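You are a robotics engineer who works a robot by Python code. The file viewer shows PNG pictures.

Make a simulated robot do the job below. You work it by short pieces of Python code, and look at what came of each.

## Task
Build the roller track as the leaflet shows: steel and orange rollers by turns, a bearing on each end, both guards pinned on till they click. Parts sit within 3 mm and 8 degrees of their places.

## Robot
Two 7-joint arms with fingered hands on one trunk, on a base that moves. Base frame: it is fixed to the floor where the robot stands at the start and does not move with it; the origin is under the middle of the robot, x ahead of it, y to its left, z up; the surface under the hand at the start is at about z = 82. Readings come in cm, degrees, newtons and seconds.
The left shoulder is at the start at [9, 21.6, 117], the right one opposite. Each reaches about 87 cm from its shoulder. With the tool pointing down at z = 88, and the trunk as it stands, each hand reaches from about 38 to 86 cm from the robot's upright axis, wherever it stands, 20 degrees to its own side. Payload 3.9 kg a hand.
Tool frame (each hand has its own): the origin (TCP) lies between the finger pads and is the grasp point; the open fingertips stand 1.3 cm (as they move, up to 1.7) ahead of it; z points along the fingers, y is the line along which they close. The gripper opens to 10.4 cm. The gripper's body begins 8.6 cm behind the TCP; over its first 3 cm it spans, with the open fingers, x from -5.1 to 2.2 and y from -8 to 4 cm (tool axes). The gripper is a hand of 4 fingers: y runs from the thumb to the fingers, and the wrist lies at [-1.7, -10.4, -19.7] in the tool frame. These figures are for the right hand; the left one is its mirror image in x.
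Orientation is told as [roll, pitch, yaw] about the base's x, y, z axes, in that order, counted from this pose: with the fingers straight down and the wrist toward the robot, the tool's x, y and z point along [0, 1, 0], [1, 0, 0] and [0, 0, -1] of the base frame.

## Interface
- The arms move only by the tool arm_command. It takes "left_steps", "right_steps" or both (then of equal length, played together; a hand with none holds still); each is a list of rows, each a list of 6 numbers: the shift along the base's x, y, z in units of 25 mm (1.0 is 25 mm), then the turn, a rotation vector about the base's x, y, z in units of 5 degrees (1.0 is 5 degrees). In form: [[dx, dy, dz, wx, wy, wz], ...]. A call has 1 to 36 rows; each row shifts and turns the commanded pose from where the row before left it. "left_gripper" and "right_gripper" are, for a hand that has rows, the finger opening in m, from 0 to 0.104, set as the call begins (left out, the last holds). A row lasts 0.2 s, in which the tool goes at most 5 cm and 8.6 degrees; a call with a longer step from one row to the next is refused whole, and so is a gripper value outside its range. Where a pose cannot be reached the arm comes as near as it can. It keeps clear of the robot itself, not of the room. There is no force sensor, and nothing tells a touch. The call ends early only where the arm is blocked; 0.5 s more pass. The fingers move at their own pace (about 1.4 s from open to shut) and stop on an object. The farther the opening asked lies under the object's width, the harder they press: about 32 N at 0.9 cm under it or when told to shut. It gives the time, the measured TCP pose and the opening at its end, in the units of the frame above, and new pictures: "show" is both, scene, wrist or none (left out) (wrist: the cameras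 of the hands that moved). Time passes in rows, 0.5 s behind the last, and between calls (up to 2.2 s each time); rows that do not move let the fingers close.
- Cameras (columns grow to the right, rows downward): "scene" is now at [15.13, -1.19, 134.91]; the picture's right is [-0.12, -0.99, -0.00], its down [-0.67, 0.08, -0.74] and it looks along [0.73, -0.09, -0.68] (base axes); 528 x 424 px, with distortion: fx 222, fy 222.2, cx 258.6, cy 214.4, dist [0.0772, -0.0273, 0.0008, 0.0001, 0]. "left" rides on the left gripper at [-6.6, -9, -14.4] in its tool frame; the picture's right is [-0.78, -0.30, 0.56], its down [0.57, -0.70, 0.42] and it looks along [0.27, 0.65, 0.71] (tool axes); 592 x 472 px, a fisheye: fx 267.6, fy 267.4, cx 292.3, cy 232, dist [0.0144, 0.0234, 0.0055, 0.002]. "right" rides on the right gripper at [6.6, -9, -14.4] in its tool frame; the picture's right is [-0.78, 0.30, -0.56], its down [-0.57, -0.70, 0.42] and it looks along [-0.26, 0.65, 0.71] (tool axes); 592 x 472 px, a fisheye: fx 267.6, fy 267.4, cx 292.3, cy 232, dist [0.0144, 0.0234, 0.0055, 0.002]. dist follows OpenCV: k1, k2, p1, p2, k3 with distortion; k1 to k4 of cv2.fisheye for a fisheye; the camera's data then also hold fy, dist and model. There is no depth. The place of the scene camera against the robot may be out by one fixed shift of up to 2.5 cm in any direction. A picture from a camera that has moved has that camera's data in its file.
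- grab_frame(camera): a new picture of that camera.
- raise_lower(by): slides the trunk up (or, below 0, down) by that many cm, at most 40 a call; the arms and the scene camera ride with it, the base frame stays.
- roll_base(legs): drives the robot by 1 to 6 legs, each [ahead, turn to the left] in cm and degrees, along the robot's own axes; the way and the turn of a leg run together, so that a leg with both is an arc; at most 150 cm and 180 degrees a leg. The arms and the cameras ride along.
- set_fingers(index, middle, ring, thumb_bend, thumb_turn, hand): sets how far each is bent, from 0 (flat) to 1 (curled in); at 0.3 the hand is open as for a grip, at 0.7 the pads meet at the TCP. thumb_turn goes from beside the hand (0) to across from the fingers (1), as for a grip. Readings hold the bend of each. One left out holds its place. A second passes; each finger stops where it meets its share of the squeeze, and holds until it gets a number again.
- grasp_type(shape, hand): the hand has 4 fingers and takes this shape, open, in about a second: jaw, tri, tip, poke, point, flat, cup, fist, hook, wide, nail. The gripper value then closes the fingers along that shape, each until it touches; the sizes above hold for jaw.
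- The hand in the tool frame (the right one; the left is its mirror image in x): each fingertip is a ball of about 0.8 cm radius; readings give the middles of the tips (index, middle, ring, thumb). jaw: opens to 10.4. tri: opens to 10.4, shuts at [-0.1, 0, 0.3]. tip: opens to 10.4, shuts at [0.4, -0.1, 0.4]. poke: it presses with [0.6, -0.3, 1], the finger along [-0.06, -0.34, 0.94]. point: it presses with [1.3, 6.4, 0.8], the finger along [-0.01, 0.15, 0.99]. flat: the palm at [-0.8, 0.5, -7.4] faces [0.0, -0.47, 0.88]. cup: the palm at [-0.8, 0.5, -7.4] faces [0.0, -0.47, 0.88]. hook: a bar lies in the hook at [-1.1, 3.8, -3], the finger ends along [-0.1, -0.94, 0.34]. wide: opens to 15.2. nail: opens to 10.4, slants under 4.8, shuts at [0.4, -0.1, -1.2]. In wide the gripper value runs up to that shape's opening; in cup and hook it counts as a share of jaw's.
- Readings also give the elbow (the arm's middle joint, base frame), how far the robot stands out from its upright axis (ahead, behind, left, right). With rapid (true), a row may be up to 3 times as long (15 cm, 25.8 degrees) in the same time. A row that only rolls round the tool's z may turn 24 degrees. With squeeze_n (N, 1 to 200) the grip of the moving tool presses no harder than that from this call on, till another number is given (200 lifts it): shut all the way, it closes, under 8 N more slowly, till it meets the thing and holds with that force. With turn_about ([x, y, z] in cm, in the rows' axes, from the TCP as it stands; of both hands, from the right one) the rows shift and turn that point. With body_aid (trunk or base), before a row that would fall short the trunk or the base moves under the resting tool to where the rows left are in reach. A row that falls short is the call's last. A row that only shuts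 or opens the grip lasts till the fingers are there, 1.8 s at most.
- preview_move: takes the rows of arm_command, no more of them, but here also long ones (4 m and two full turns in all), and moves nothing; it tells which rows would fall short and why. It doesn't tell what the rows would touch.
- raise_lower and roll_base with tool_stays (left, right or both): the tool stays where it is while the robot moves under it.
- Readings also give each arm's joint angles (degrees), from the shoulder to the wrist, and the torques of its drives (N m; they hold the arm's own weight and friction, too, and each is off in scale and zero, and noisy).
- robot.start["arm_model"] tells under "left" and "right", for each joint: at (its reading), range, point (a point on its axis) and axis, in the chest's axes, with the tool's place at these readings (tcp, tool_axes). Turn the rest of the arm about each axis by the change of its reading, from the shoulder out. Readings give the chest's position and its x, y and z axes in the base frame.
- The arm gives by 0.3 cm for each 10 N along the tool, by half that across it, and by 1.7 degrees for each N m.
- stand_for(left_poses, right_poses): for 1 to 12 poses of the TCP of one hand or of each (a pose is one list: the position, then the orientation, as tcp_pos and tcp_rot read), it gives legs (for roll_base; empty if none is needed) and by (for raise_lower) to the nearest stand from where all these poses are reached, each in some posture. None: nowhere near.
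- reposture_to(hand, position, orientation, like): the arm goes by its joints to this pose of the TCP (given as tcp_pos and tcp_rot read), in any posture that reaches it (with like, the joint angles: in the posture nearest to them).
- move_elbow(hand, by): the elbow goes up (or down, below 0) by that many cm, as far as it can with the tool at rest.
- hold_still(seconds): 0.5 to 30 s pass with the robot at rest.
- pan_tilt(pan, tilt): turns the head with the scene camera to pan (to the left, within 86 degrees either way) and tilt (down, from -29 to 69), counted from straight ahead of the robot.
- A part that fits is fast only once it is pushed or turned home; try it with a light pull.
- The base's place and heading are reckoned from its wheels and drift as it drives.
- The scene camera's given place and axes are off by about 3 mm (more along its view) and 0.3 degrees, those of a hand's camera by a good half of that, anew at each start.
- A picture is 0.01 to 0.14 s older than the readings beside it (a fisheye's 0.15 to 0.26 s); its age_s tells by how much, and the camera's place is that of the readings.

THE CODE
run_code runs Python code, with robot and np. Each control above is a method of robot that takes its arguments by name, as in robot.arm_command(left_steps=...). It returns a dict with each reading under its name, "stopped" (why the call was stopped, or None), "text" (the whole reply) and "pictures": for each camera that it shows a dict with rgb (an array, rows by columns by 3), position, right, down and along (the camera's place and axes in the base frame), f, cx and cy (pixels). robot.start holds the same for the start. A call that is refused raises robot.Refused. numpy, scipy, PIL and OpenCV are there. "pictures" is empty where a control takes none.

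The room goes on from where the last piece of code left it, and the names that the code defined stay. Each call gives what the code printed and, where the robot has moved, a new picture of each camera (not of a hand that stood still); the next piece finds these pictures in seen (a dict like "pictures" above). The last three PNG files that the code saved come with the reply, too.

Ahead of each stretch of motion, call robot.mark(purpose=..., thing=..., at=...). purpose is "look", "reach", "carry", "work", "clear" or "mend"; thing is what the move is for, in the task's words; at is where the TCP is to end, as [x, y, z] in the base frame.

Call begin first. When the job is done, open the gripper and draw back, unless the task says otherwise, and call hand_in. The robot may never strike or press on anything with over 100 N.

Request:
begin()

```text
The code runs in /workdir/runs/start0.
time: 0.0
left_tcp_pos: [60.58, 3.14, 118.05]
left_tcp_rot: [0.0, 0.0, 0.0]
left_gripper_width: 10.35
left_shape: jaw
left_bend: [0.3, 0.3, 0.3, 0.3, 0.98]
left_fingertips: [[-1.23, 5.84, 0.25], [1.13, 5.98, 0.44], [3.5, 6.03, -0.03], [0.03, -5.95, 0.08]]
left_joint angles: [100.2, 50.7, -60.2, 80.0, -104.7, 89.5, -130.2]
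left_joint torques: [16.59, 4.17, 9.32, 0.35, 0.08, -0.47, 0.2]
left_elbow: [33.96, 32.79, 126.76]
right_tcp_pos: [48.28, -36.82, 114.58]
right_tcp_rot: [0.0, 0.0, 0.0]
right_gripper_width: 10.37
right_shape: jaw
right_bend: [0.3, 0.3, 0.3, 0.3, 0.98]
right_fingertips: [[1.21, 5.89, 0.28], [-1.04, 5.97, 0.41], [-3.47, 5.86, 0.05], [0.02, -6.09, 0.1]]
right_joint angles: [27.5, 61.2, 19.5, 126.0, 66.9, -113.2, 30.7]
right_joint torques: [10.76, 9.2, 7.31, -0.03, -0.99, 0.62, 0.16]
right_elbow: [19.59, -46.93, 105.5]
trunk travel left (down, up): [-60.0, 34.0]
robot x, y, heading: [0.37, -0.06, 0.0]
stands out: [68.3, 23.5, 40.3, 55.0]
chest position: [0.06, -0.08, 114.69]
chest axes: [[1.0, 0.0, -0.0002], [0.0, 1.0, 0.0001], [0.0002, -0.0001, 1.0]]
head pan, tilt: [-6.7, 42.5]
at 0 s; pictures: scene, right, left
```

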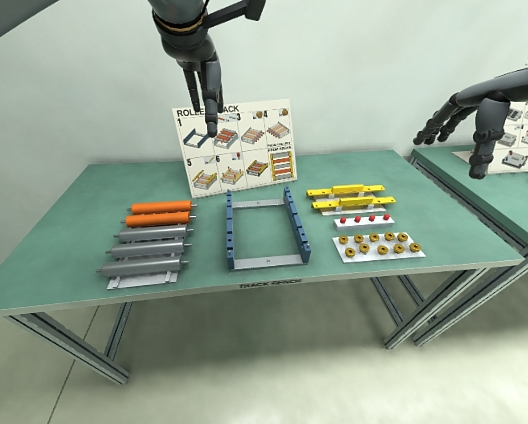

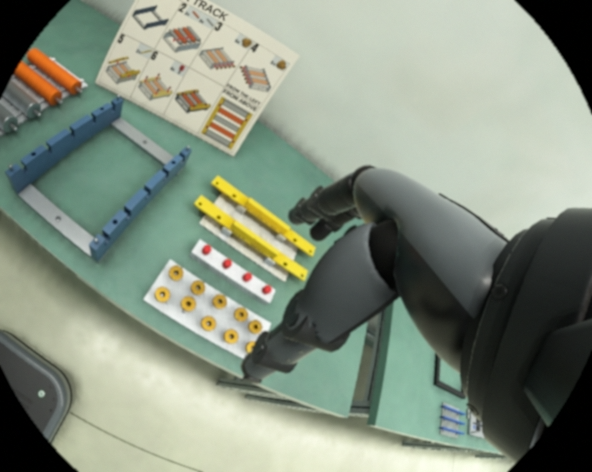

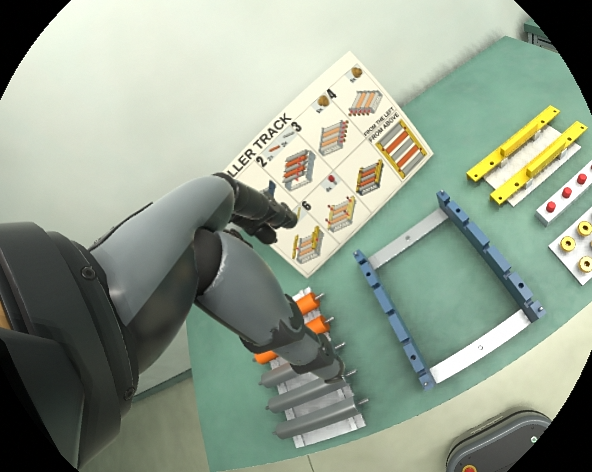

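```python
from PIL import Image
import cv2, json
print(robot.start.keys())
for k,v in robot.start['pictures'].items():
    print(k,{a:(b if a!='rgb' else b.shape) for a,b in v.items()})
print(robot.start['arm_model'])
def crop(img,box,s,name):
    im=Image.fromarray(img).crop(box)
    im=im.resize((int(im.width*s),int(im.height*s)),Image.BICUBIC)
    im.save(name)
P0=robot.start['pictures']
crop(P0['scene']['rgb'],(165,90,315,205),7,'a.png')
crop(P0['left']['rgb'],(215,45,445,285),4.5,'b.png')
crop(P0['scene']['rgb'],(85,175,440,300),4,'c.png')
```

```text
dict_keys(['stopped', 'text', 'time', 'left_tcp_pos', 'left_tcp_rot', 'left_gripper_width', 'left_shape', 'left_bend', 'left_fingertips', 'left_joint angles', 'left_joint torques', 'left_elbow', 'right_tcp_pos', 'right_tcp_rot', 'right_gripper_width', 'right_shape', 'right_bend', 'right_fingertips', 'right_joint angles', 'right_joint torques', 'right_elbow', 'trunk travel left (down, up)', 'robot x, y, heading', 'stands out', 'chest position', 'chest axes', 'head pan, tilt', 'pictures', 'arm_model'])
scene {'position': array([ 15.13,  -1.19, 134.91]), 'right': array([-1.161e-01, -9.932e-01, -1.000e-04]), 'down': array([-0.6707,  0.0784, -0.7376]), 'along': array([ 0.7326, -0.0856, -0.6753]), 'f': 222.0, 'cx': 258.6, 'cy': 214.4, 'fy': 222.2, 'dist': array([ 0.0772, -0.0273,  0.0008,  0.0001,  0.    ]), 'model': 'radial', 'age_s': 0.044, 'rgb': (424, 528, 3)}
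right {'position': array([ 39.3 , -30.13, 128.96]), 'right': array([ 0.2963, -0.7764,  0.5563]), 'down': array([-0.7013, -0.5723, -0.4251]), 'along': array([ 0.6484, -0.2641, -0.7141]), 'f': 267.6, 'cx': 292.3, 'cy': 232.0, 'fy': 267.4, 'dist': array([0.0144, 0.0234, 0.0055, 0.002 ]), 'model': 'fisheye', 'age_s': 0.207, 'rgb': (472, 592, 3)}
left {'position': array([ 51.65,  -3.56, 132.47]), 'right': array([-0.2964, -0.7756, -0.5572]), 'down': array([-0.7019,  0.5725, -0.4237]), 'along': array([ 0.6477,  0.2655, -0.7141]), 'f': 267.6, 'cx': 292.3, 'cy': 232.0, 'fy': 267.4, 'dist': array([0.0144, 0.0234, 0.0055, 0.002 ]), 'model': 'fisheye', 'age_s': 0.251, 'rgb': (472, 592, 3)}
{'left': {'at': [100.16, 50.67, -60.25, 80.02, -104.71, 89.49, -130.16], 'range': [[-66.0, 170.0], [-23.0, 147.0], [-147.0, 147.0], [2.0, 144.0], [-164.0, 164.0], [-115.0, 115.0], [-172.0, 172.0]], 'point': [[6.98, 15.36, 0.01], [9.0, 21.6, 2.32], [16.12, 25.8, 4.95], [33.88, 33.02, 12.09], [41.77, 26.55, 16.96], [50.07, 4.87, 22.96], [53.38, 4.87, 18.57]], 'axis': [[0.0001, -0.9554, -0.2954], [-0.1765, -0.2908, 0.9404], [-0.821, -0.4836, -0.3036], [0.4227, -0.1573, -0.8925], [-0.5203, 0.7642, -0.3811], [0.6103, 0.6449, 0.46], [-0.6019, 0.0001, 0.7986]], 'slides': [False, False, False, False, False, False, False], 'tcp': [60.52, 3.18, 3.31], 'tool_axes': [[0.0, 1.0, -0.0001], [1.0, 0.0, 0.0001], [0.0001, -0.0001, -1.0]]}, 'right': {'at': [27.48, 61.15, 19.45, 126.02, 66.88, -113.16, 30.67], 'range': [[-66.0, 170.0], [-23.0, 147.0], [-147.0, 147.0], [2.0, 144.0], [-164.0, 164.0], [-115.0, 115.0], [-172.0, 172.0]], 'point': [[6.98, -15.34, 0.01], [7.93, -22.23, 0.23], [10.81, -29.62, -3.28], [19.71, -46.98, -9.44], [26.09, -43.99, -0.6], [37.75, -38.41, 19.6], [41.06, -38.42, 15.21]], 'axis': [[-0.0001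, -0.9553, 0.2956], [-0.8871, -0.1364, -0.441], [0.3322, -0.8519, -0.4048], [-0.5976, -0.5221, 0.6085], [0.3948, 0.4689, 0.7901], [0.4072, -0.8602, 0.3071], [0.602, -0.0001, -0.7985]], 'slides': [False, False, False, False, False, False, False], 'tcp': [48.2, -36.74, -0.05], 'tool_axes': [[0.0001, 1.0, 0.0], [1.0, -0.0001, 0.0002], [0.0002, 0.0, -1.0]]}}
at 0 s; pictures: a.png, b.png, c.png
```

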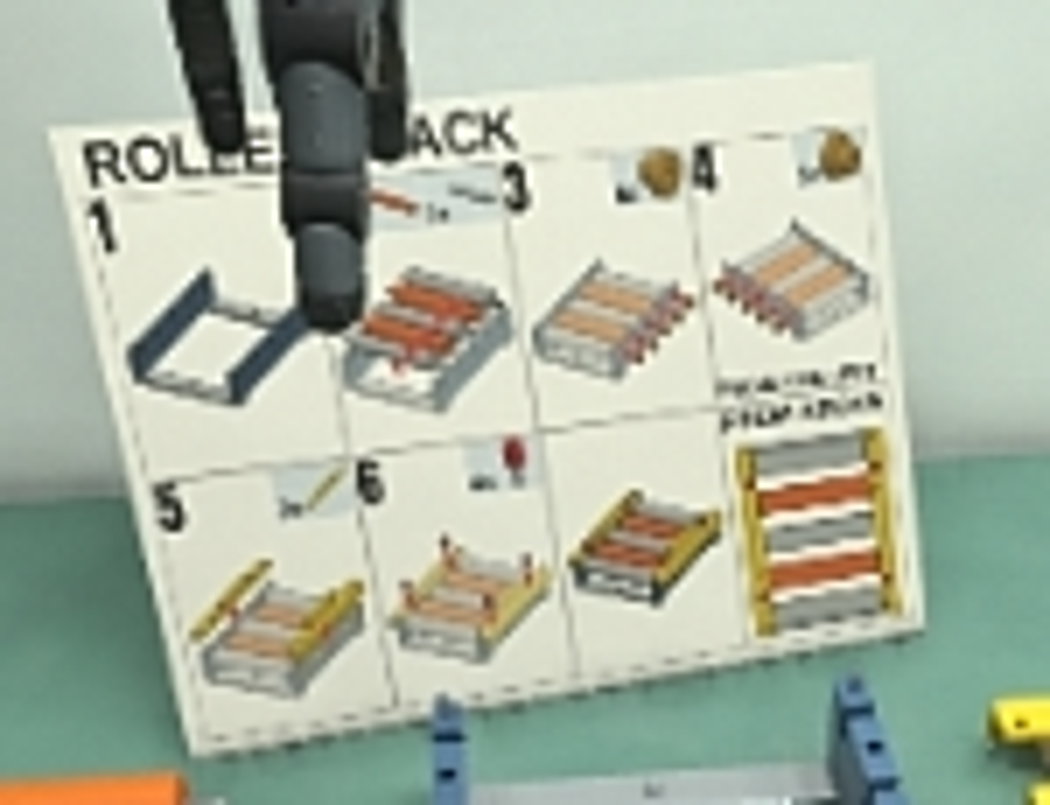

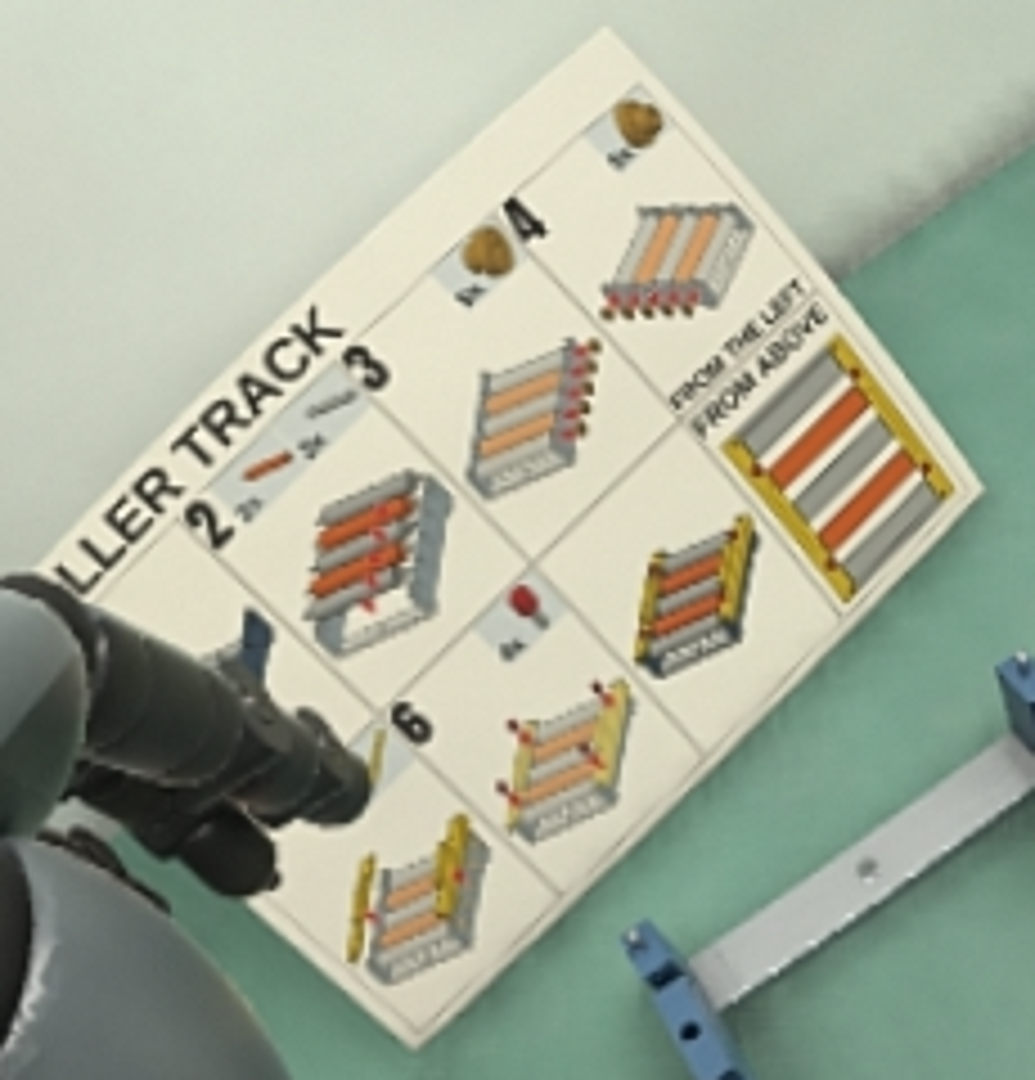

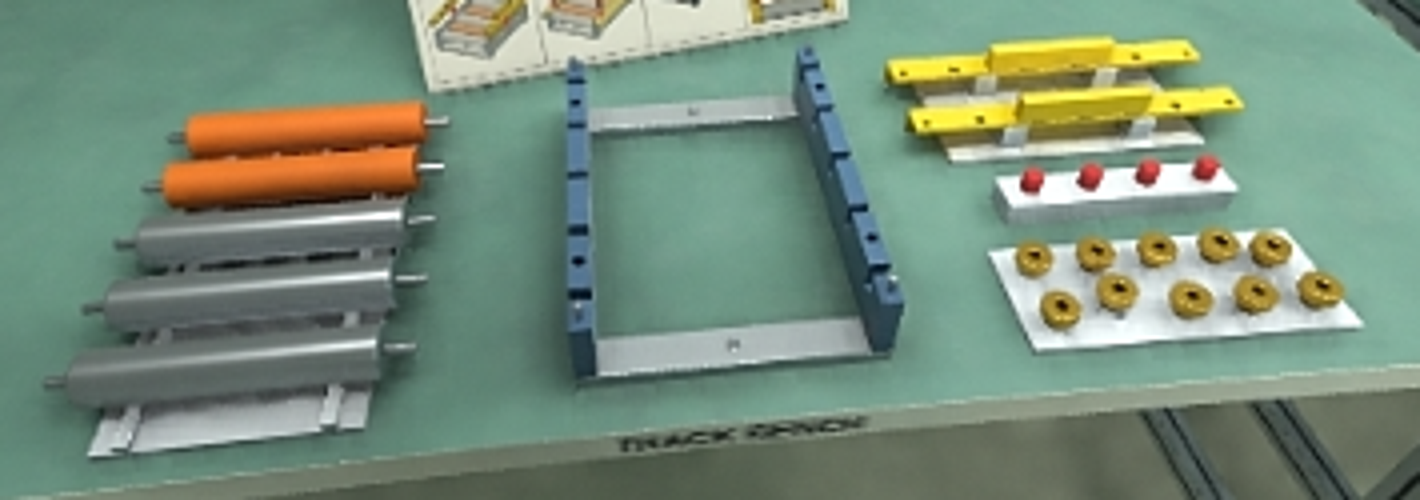

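```python
import os, pickle
from scipy.spatial.transform import Rotation as Rot
from scipy.optimize import least_squares
def camK(c): return np.array([[c['f'],0,c['cx']],[0,c['fy'],c['cy']],[0,0,1.]])
def camR(c): return np.array([c['right'],c['down'],c['along']])
def proj(c,P):
    P=np.atleast_2d(np.array(P,float)); X=(P-c['position'])@camR(c).T
    d=np.array(c['dist'],float)
    if c['model']=='fisheye':
        r=np.hypot(X[:,0],X[:,1])+1e-12; th=np.arctan2(r,X[:,2])
        td=th*(1+d[0]*th**2+d[1]*th**4+d[2]*th**6+d[3]*th**8)
        u=td*X[:,0]/r; v=td*X[:,1]/r
    else:
        x=X[:,0]/X[:,2]; y=X[:,1]/X[:,2]; r2=x*x+y*y
        k=1+d[0]*r2+d[1]*r2**2+d[4]*r2**3
        u=x*k+2*d[2]*x*y+d[3]*(r2+2*x*x); v=y*k+d[2]*(r2+2*y*y)+2*d[3]*x*y
    return np.stack([c['f']*u+c['cx'],c['fy']*v+c['cy']],1)
def ray(c,uv):
    uv=np.atleast_2d(np.array(uv,float)); d=np.array(c['dist'],float)
    u=(uv[:,0]-c['cx'])/c['f']; v=(uv[:,1]-c['cy'])/c['fy']
    if c['model']=='fisheye':
        td=np.hypot(u,v)+1e-12; th=td.copy()
        for i in range(20):
            fv=th*(1+d[0]*th**2+d[1]*th**4+d[2]*th**6+d[3]*th**8)-td
            dv=1+3*d[0]*th**2+5*d[1]*th**4+7*d[2]*th**6+9*d[3]*th**8
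            th=th-fv/dv
        X=np.stack([np.sin(th)*u/td,np.sin(th)*v/td,np.cos(th)],1)
    else:
        x=u.copy();y=v.copy()
        for i in range(40):
            r2=x*x+y*y;k=1+d[0]*r2+d[1]*r2**2+d[4]*r2**3
            x=(u-2*d[2]*x*y-d[3]*(r2+2*x*x))/k; y=(v-d[2]*(r2+2*y*y)-2*d[3]*x*y)/k
        X=np.stack([x,y,np.ones_like(x)],1); X/=np.linalg.norm(X,axis=1)[:,None]
    return X@camR(c)
def onz(c,uv,z):
    r=ray(c,uv); t=(z-c['position'][2])/r[:,2]
    return c['position']+r*t[:,None]
def tri(obs):
    A=np.zeros((3,3));b=np.zeros(3)
    for c,uv in obs:
        r=ray(c,uv)[0];M=np.eye(3)-np.outer(r,r);A+=M;b+=M@c['position']
    p=np.linalg.solve(A,b)
    return p,[np.round(proj(c,p)[0]-uv,1) for c,uv in obs]
def avg(cam,n=6):
    ims=[];
    for i in range(n):
        r=robot.grab_frame(camera=cam)
        c=r['pictures'][cam]; ims.append(c['rgb'].astype(np.float32))
    c=dict(c); c['rgb']=np.clip(np.mean(ims,0)+.5,0,255).astype(np.uint8)
    return c
from PIL import ImageDraw
def zoom(c,box,s,name,pts=None,grid=10,lines=None):
    img=c['rgb'] if isinstance(c,dict) else c
    x0,y0,x1,y1=box
    im=Image.fromarray(img).crop(box); im=im.resize((int(im.width*s),int(im.height*s)),Image.BICUBIC)
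    d=ImageDraw.Draw(im)
    f=lambda u,v:((u-x0+.5)*s,(v-y0+.5)*s)
    if grid:
        for u in range((x0//grid+1)*grid,x1,grid):
            X,_=f(u,0); d.line([(X,0),(X,6)],fill=(255,0,255)); d.text((X-8,7),str(u),fill=(255,0,255))
        for v in range((y0//grid+1)*grid,y1,grid):
            _,Y=f(0,v); d.line([(0,Y),(6,Y)],fill=(255,0,255)); d.text((8,Y-5),str(v),fill=(255,0,255))
    if pts is not None:
        for u,v in pts:
            X,Y=f(u,v); d.line([(X-4,Y),(X+4,Y)],fill=(255,0,0)); d.line([(X,Y-4),(X,Y+4)],fill=(255,0,0))
    if lines is not None:
        for L in lines:
            d.line([f(*p) for p in L],fill=(255,0,255))
    im.save(name)
r=robot.grab_frame(camera='scene'); print(r['text'][:300])
S0=avg('scene');L0=avg('left');R0=avg('right')
zoom(L0,(340,175,560,400),5,'a.png')
zoom(R0,(130,165,330,365),5.5,'b.png')
zoom(L0,(455,95,592,295),6,'c.png')
```

```text
taken
at 0 s; pictures: a.png, b.png, c.png
```

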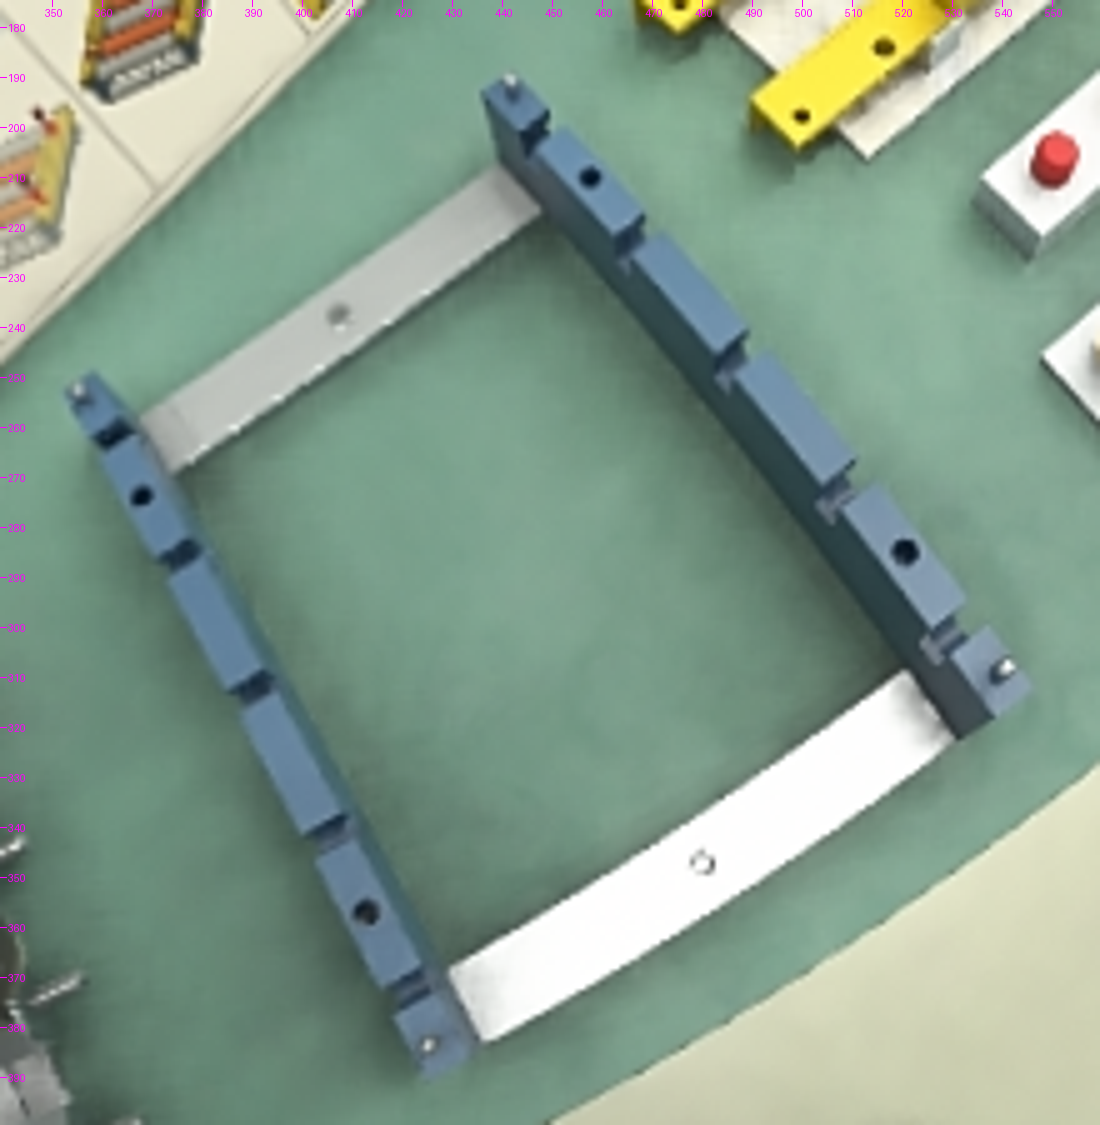

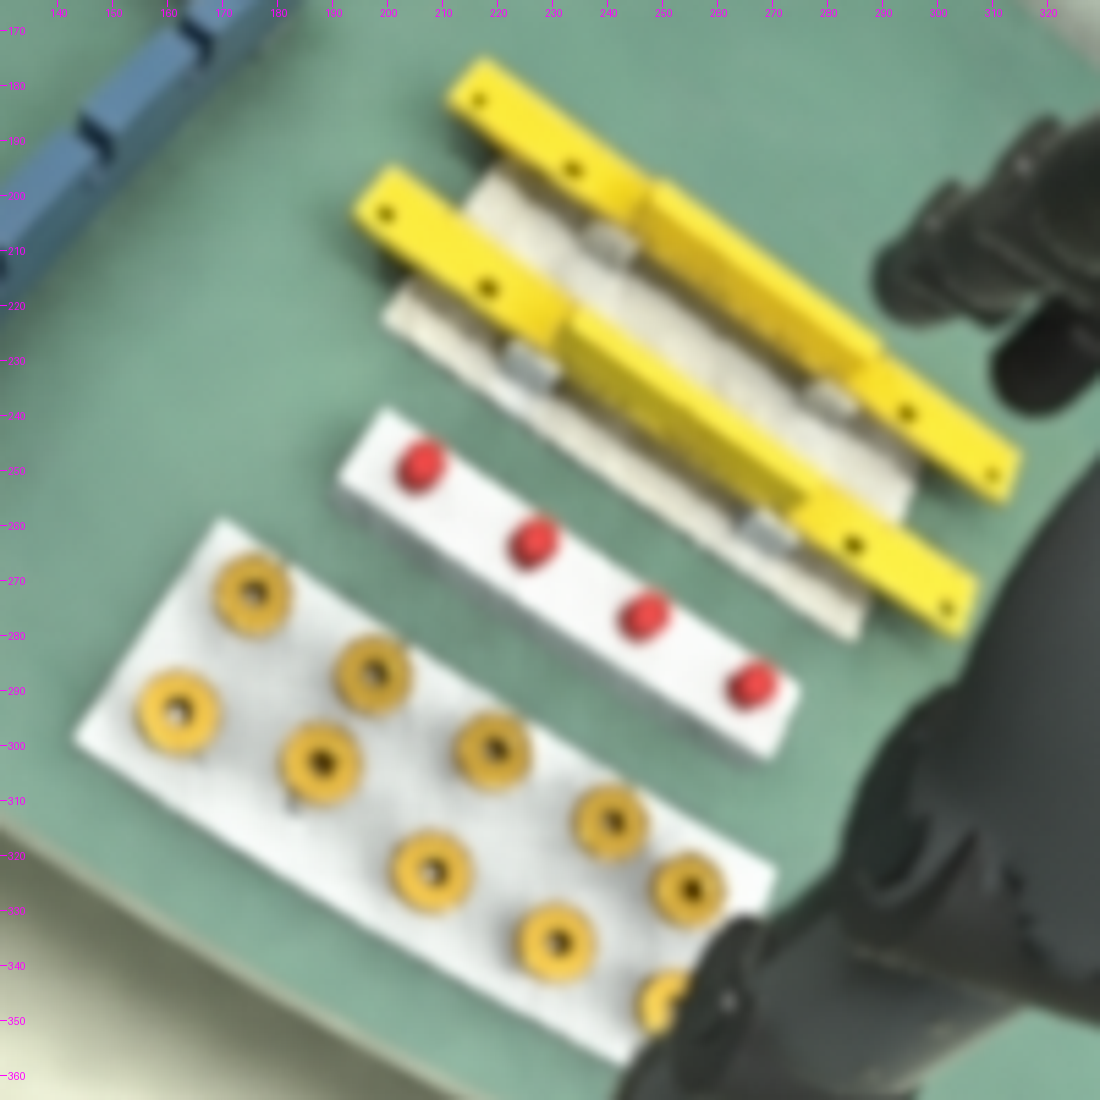

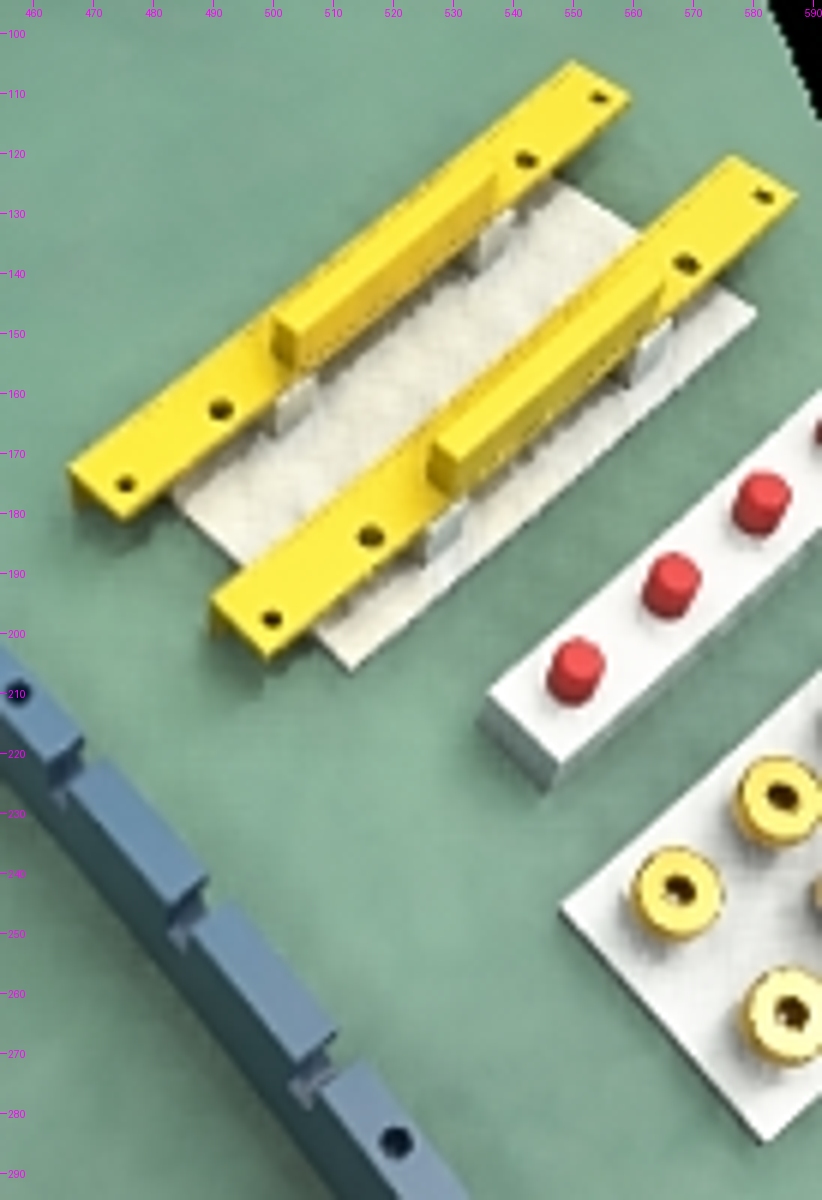

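```python
zoom(S0,(215,178,325,278),10,'a.png')
zoom(R0,(0,85,200,270),5.5,'b.png')
zoom(S0,(298,175,432,270),9,'c.png')
```

```text
at 0 s; pictures: a.png, b.png, c.png
```

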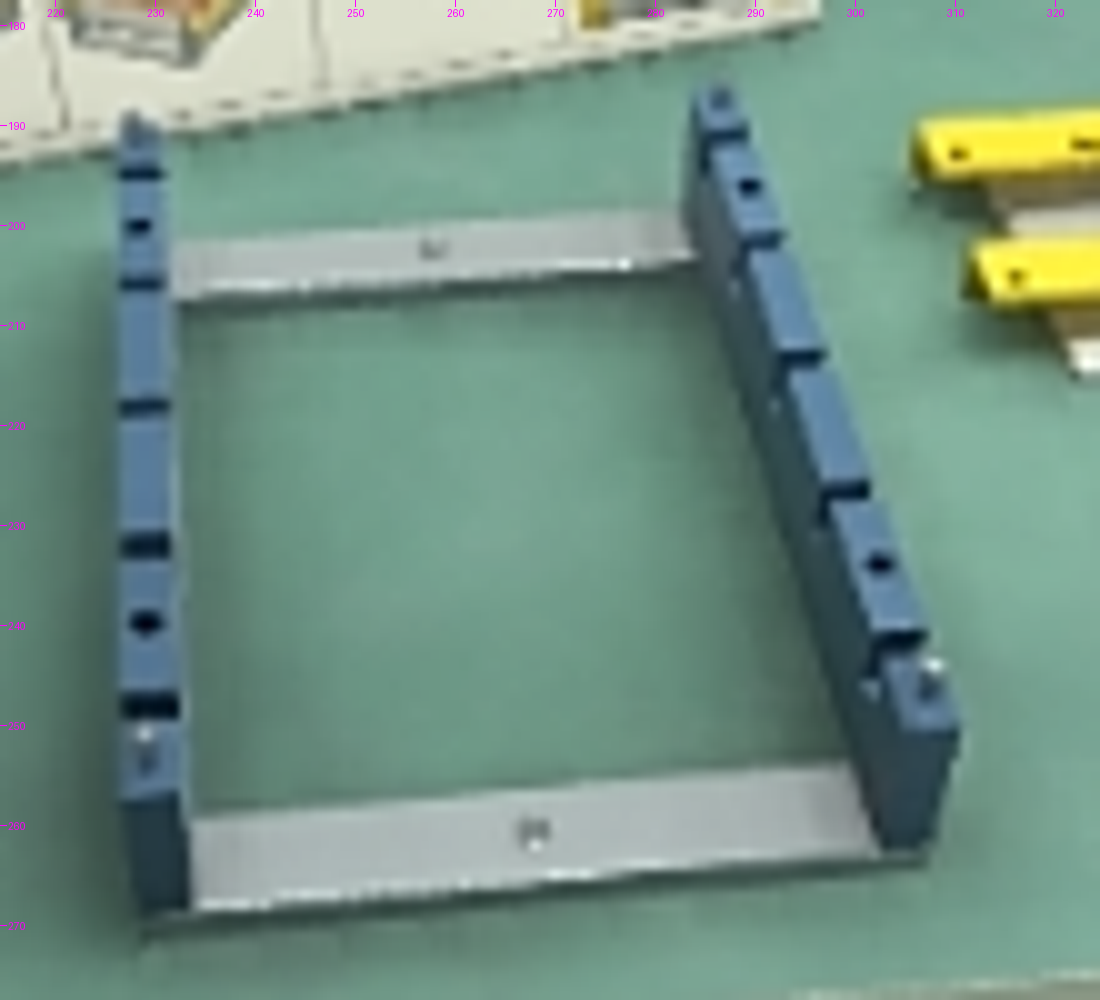

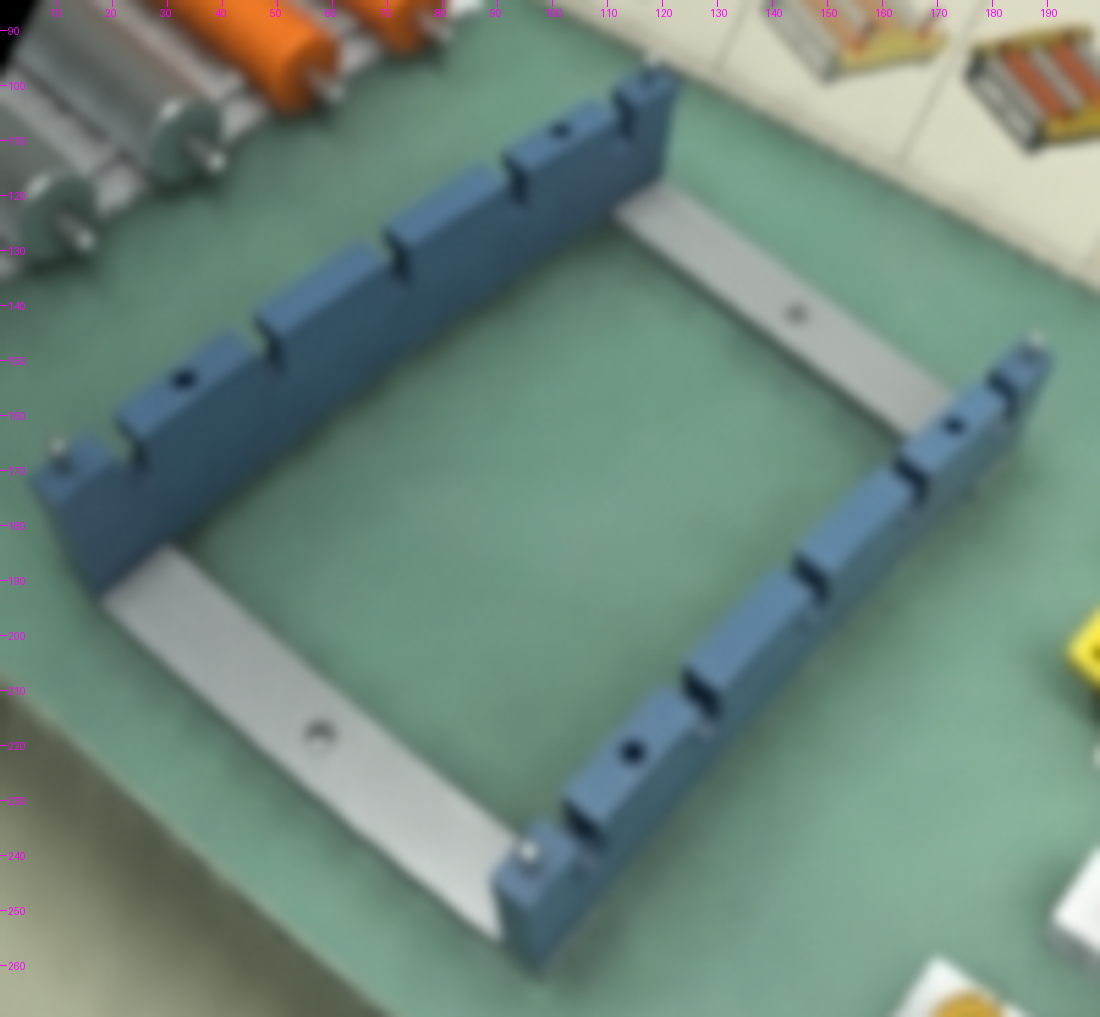

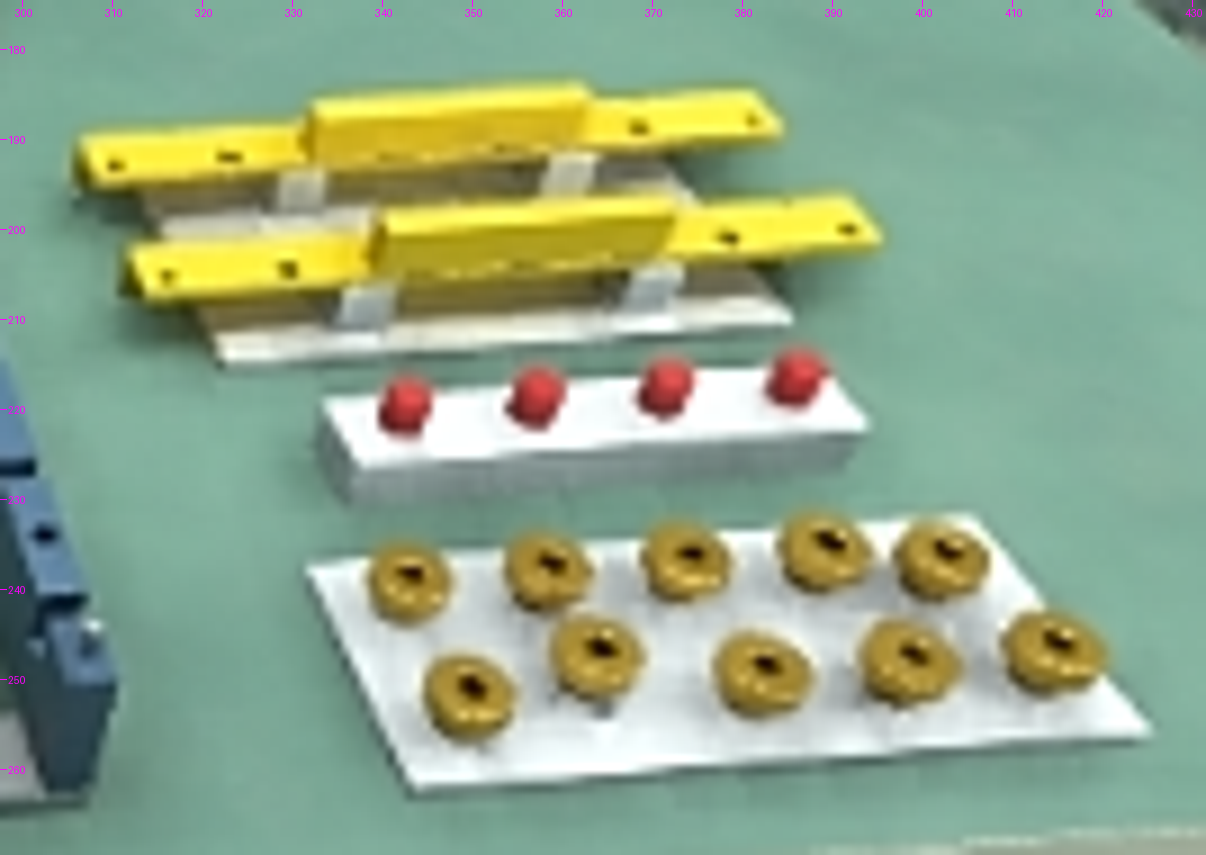

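```python
zoom(S0,(90,192,210,295),9,'a.png')
zoom(L0,(245,280,380,455),6,'b.png')
im=Image.fromarray(L0['rgb']).crop((210,40,450,290)).resize((240*6,250*6),Image.LANCZOS).rotate(-42,Image.BICUBIC,expand=True)
im=im.crop((350,450,1750,1600)); im.save('c.png')
```

```text
at 0 s; pictures: a.png, b.png, c.png
```

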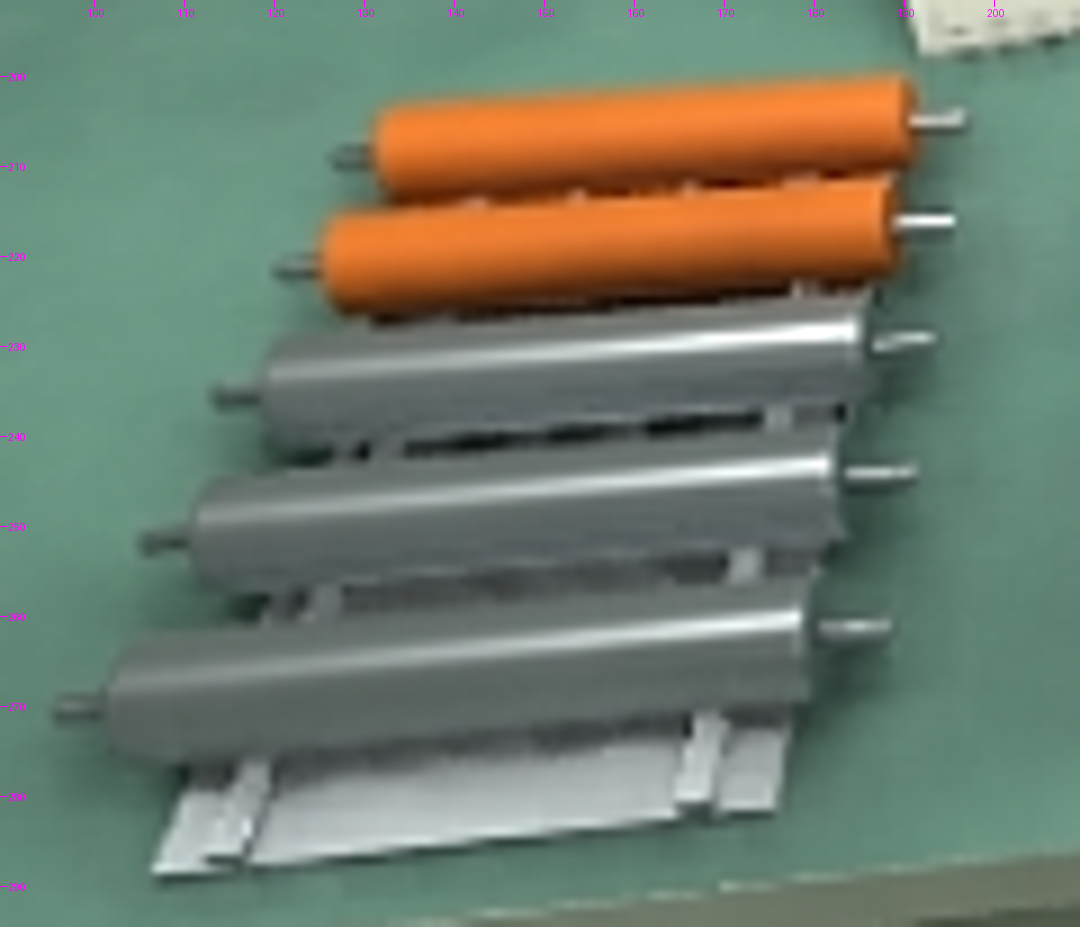

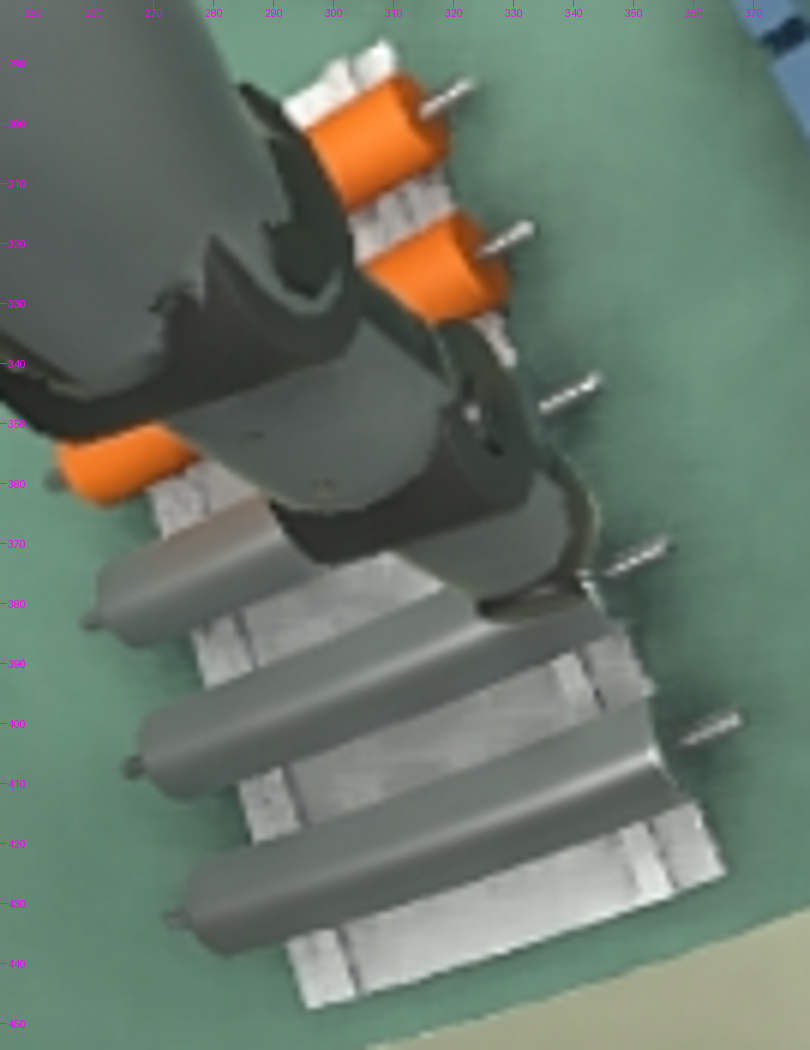

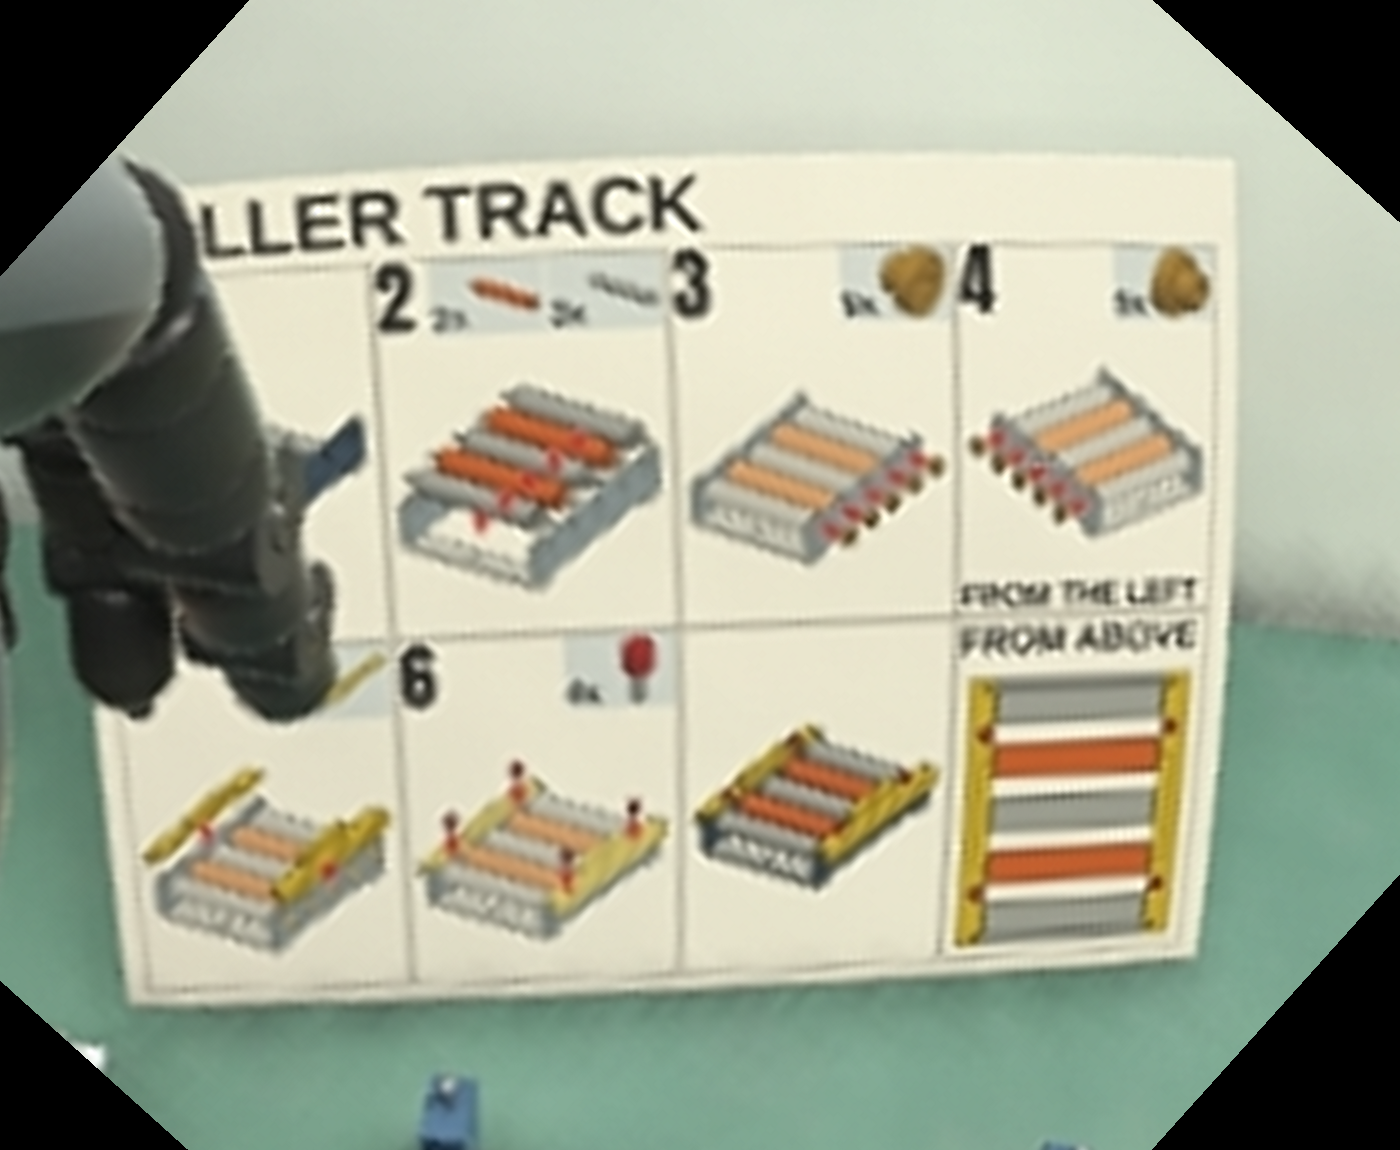

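```python
def zp(box,s,X,Y): return (box[0]+X/s-.5, box[1]+Y/s-.5)
bl=((340,175),5); br=((0,85),5.5); bs=((215,178),10)
F={
'holeLfar':((142,495),(560,130),(139,226)),
'holeLnear':((367,912),(183,380),(146,622)),
'holeRfar':((590,177),(953,426),(749,187)),
'holeRnear':((905,551),(633,752),(880,563)),
'screwfar':((339,316),(796,314),(433,248)),
'screwnear':((702,862),(319,736),(533,831)),
'dowelLnear':((428,1045),(59,447),(145,735)),
'dowelRnear':((1006,667),(527,851),(933,666)),
'dowelRfar':((511,82),(1036,342),(721,88)),
'dowelLfar':((78,390),(653,62),(133,117)),
}
OBS={}
for k,(a,b,c) in F.items(): OBS[k]={'L':zp(*bl,*a),'R':zp(*br,*b),'S':zp(*bs,*c)}
bl=((455,95),6); br=((130,165),5.5); bs=((298,175),9)
G={
'g1a':((126,485),(479,100),(115,165)),'g1b':((221,410),(573,169),(229,157)),'g1c':((526,160),(907,413),(639,127)),'g1d':((599,97),(993,474),(753,121)),
'g2a':((272,619),(386,214),(168,276)),'g2b':((371,537),(488,288),(289,269)),'g2c':((686,264),(854,545),(729,237)),'g2d':((764,196),(947,608),(849,229)),
'b1':((680,889),(255,592),(411,574)),'b2':((782,796),(376,673),(552,563)),'b6':((792,1013),(179,711),(472,687)),
'pin1':((579,660),(425,460),(408,395)),'pin2':((675,574),(538,537),(540,386)),'pin3':((765,492),(649,610),(669,377)),
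'traycorner':((560,906),(221,517),(306,568)),'traycorner2':((766,1143),(73,738),(410,789)),
'blockc':((488,692),(386,407),(322,401)),
}
for k,(a,b,c) in G.items(): OBS[k]={'L':zp(*bl,*a),'R':zp(*br,*b),'S':zp(*bs,*c)}
for k,o in OBS.items():
    p,e=tri([(L0,o['L']),(R0,o['R'])]); p3,e3=tri([(L0,o['L']),(R0,o['R']),(S0,o['S'])])
    print(k,np.round(p,2),e,'| S err',np.round(proj(S0,p)[0]-o['S'],1),np.round(p3,2))
```

```text
holeLfar [72.27  2.55 88.79] [array([-0. ,  0.7]), array([ 0.6, -0.2])] | S err [-1.4  2. ] [71.88  2.16 89.61]
holeLnear [55.64  2.58 88.71] [array([-0. ,  0.9]), array([ 0.8, -0.2])] | S err [-1.5  1.2] [55.56  2.3  89.15]
holeRfar [ 72.27 -17.18  88.71] [array([0.1, 0.7]), array([ 0.6, -0.3])] | S err [-3.1  1.8] [ 71.77 -17.47  89.57]
holeRnear [ 55.65 -17.21  88.68] [array([0.1, 0.8]), array([ 0.7, -0.3])] | S err [-3.8  0.9] [ 55.45 -17.53  89.21]
screwfar [76.41 -7.27 83.41] [array([0. , 0.7]), array([ 0.6, -0.3])] | S err [-2.2  2.2] [75.82 -7.65 84.51]
screwnear [51.6  -7.27 83.47] [array([0.1, 1.1]), array([ 0.9, -0.4])] | S err [-2.7  0.6] [51.5  -7.58 83.89]
dowelLnear [51.12  2.61 89.67] [array([-0.1,  0.6]), array([ 0.6, -0.1])] | S err [-1.7  1. ] [51.08  2.35 90.02]
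dowelRnear [ 51.06 -17.18  89.82] [array([0.1, 1. ]), array([ 0.8, -0.4])] | S err [-4.2  0.7] [ 50.9  -17.52  90.28]
dowelRfar [ 76.82 -17.24  89.7 ] [array([-0. ,  0.3]), array([ 0.2, -0.1])] | S err [-2.7  1.3] [ 76.34 -17.49  90.39]
dowelLfar [76.98  2.56 89.58] [array([-0. ,  0.5]), array([ 0.4, -0.1])] | S err [-1.3  2.4] [76.47  2.15 90.51]
g1a [ 77.38 -26.16  85.48] [array([0. , 0.4]), array([ 0.3, -0.2])] | S err [-3.4  1.6] [ 76.78 -26.35  86.4 ]
g1b [ 77.36 -30.72  85.52] [array([0. , 0.4]), array([ 0.3, -0.2])] | S err [-3.7  1.6] [ 76.75 -30.88  86.4 ]
g1c [ 77.35 -47.41  85.52] [array([0.1, 0.3]), array([ 0.2, -0.2])] | S err [-4.6  1.5] [ 76.84 -47.51  86.24]
g1d [ 77.41 -52.03  85.52] [array([0.1, 0.3]), array([ 0.2, -0.2])] | S err [-5.   1.1] [ 76.99 -52.25  86.05]
g2a [ 70.42 -26.15  85.52] [array([0. , 0.5]), array([ 0.4, -0.2])] | S err [-3.6  1.6] [ 69.95 -26.36  86.38]
g2b [ 70.41 -30.7   85.54] [array([0.1, 0.5]), array([ 0.4, -0.3])] | S err [-4.   1.3] [ 69.95 -30.91  86.3 ]
g2c [ 70.48 -47.49  85.41] [array([0.1, 0.4]), array([ 0.3, -0.2])] | S err [-5.1  1.3] [ 70.06 -47.65  86.05]
g2d [ 70.39 -52.04  85.52] [array([0.1, 0.3]), array([ 0.2, -0.2])] | S err [-5.3  1.1] [ 70.04 -52.27  86.01]
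b1 [ 56.3  -29.93  84.67] [array([0.1, 0.7]), array([ 0.6, -0.4])] | S err [-4.4  0.4] [ 56.06 -30.21  85.12]
b2 [ 56.31 -34.51  84.59] [array([0.1, 0.7]), array([ 0.5, -0.4])] | S err [-5.1  0.5] [ 56.05 -34.79  85.08]
b6 [ 51.72 -29.92  84.61] [array([0.1, 0.7]), array([ 0.6, -0.4])] | S err [-4.9  0.3] [ 51.51 -30.23  85.04]
pin1 [ 62.99 -32.19  85.96] [array([0.1, 0.7]), array([ 0.6, -0.4])] | S err [-4.3  1. ] [ 62.66 -32.41  86.58]
pin2 [ 62.98 -36.73  85.97] [array([0.1, 0.7]), array([ 0.5, -0.3])] | S err [-4.9  0.9] [ 62.64 -36.96  86.55]
pin3 [ 62.96 -41.24  86.  ] [array([0.1, 0.6]), array([ 0.4, -0.3])] | S err [-5.2  0.8] [ 62.64 -41.5   86.49]
traycorner [ 58.45 -27.62  82.94] [array([0.1, 0.6]), array([ 0.5, -0.3])] | S err [-4.1  0.2] [ 58.2  -27.92  83.35]
traycorner2 [ 49.56 -27.62  82.97] [array([0.1, 0.6]), array([ 0.5, -0.3])] | S err [-4.5 -0.4] [ 49.37 -27.94  83.19]
blockc [ 64.53 -30.11  84.51] [array([0. , 0.3]), array([ 0.2, -0.1])] | S err [-3.9  0.8] [ 64.2  -30.34  85.09]
at 0 s; pictures: none, as the robot has not moved
```

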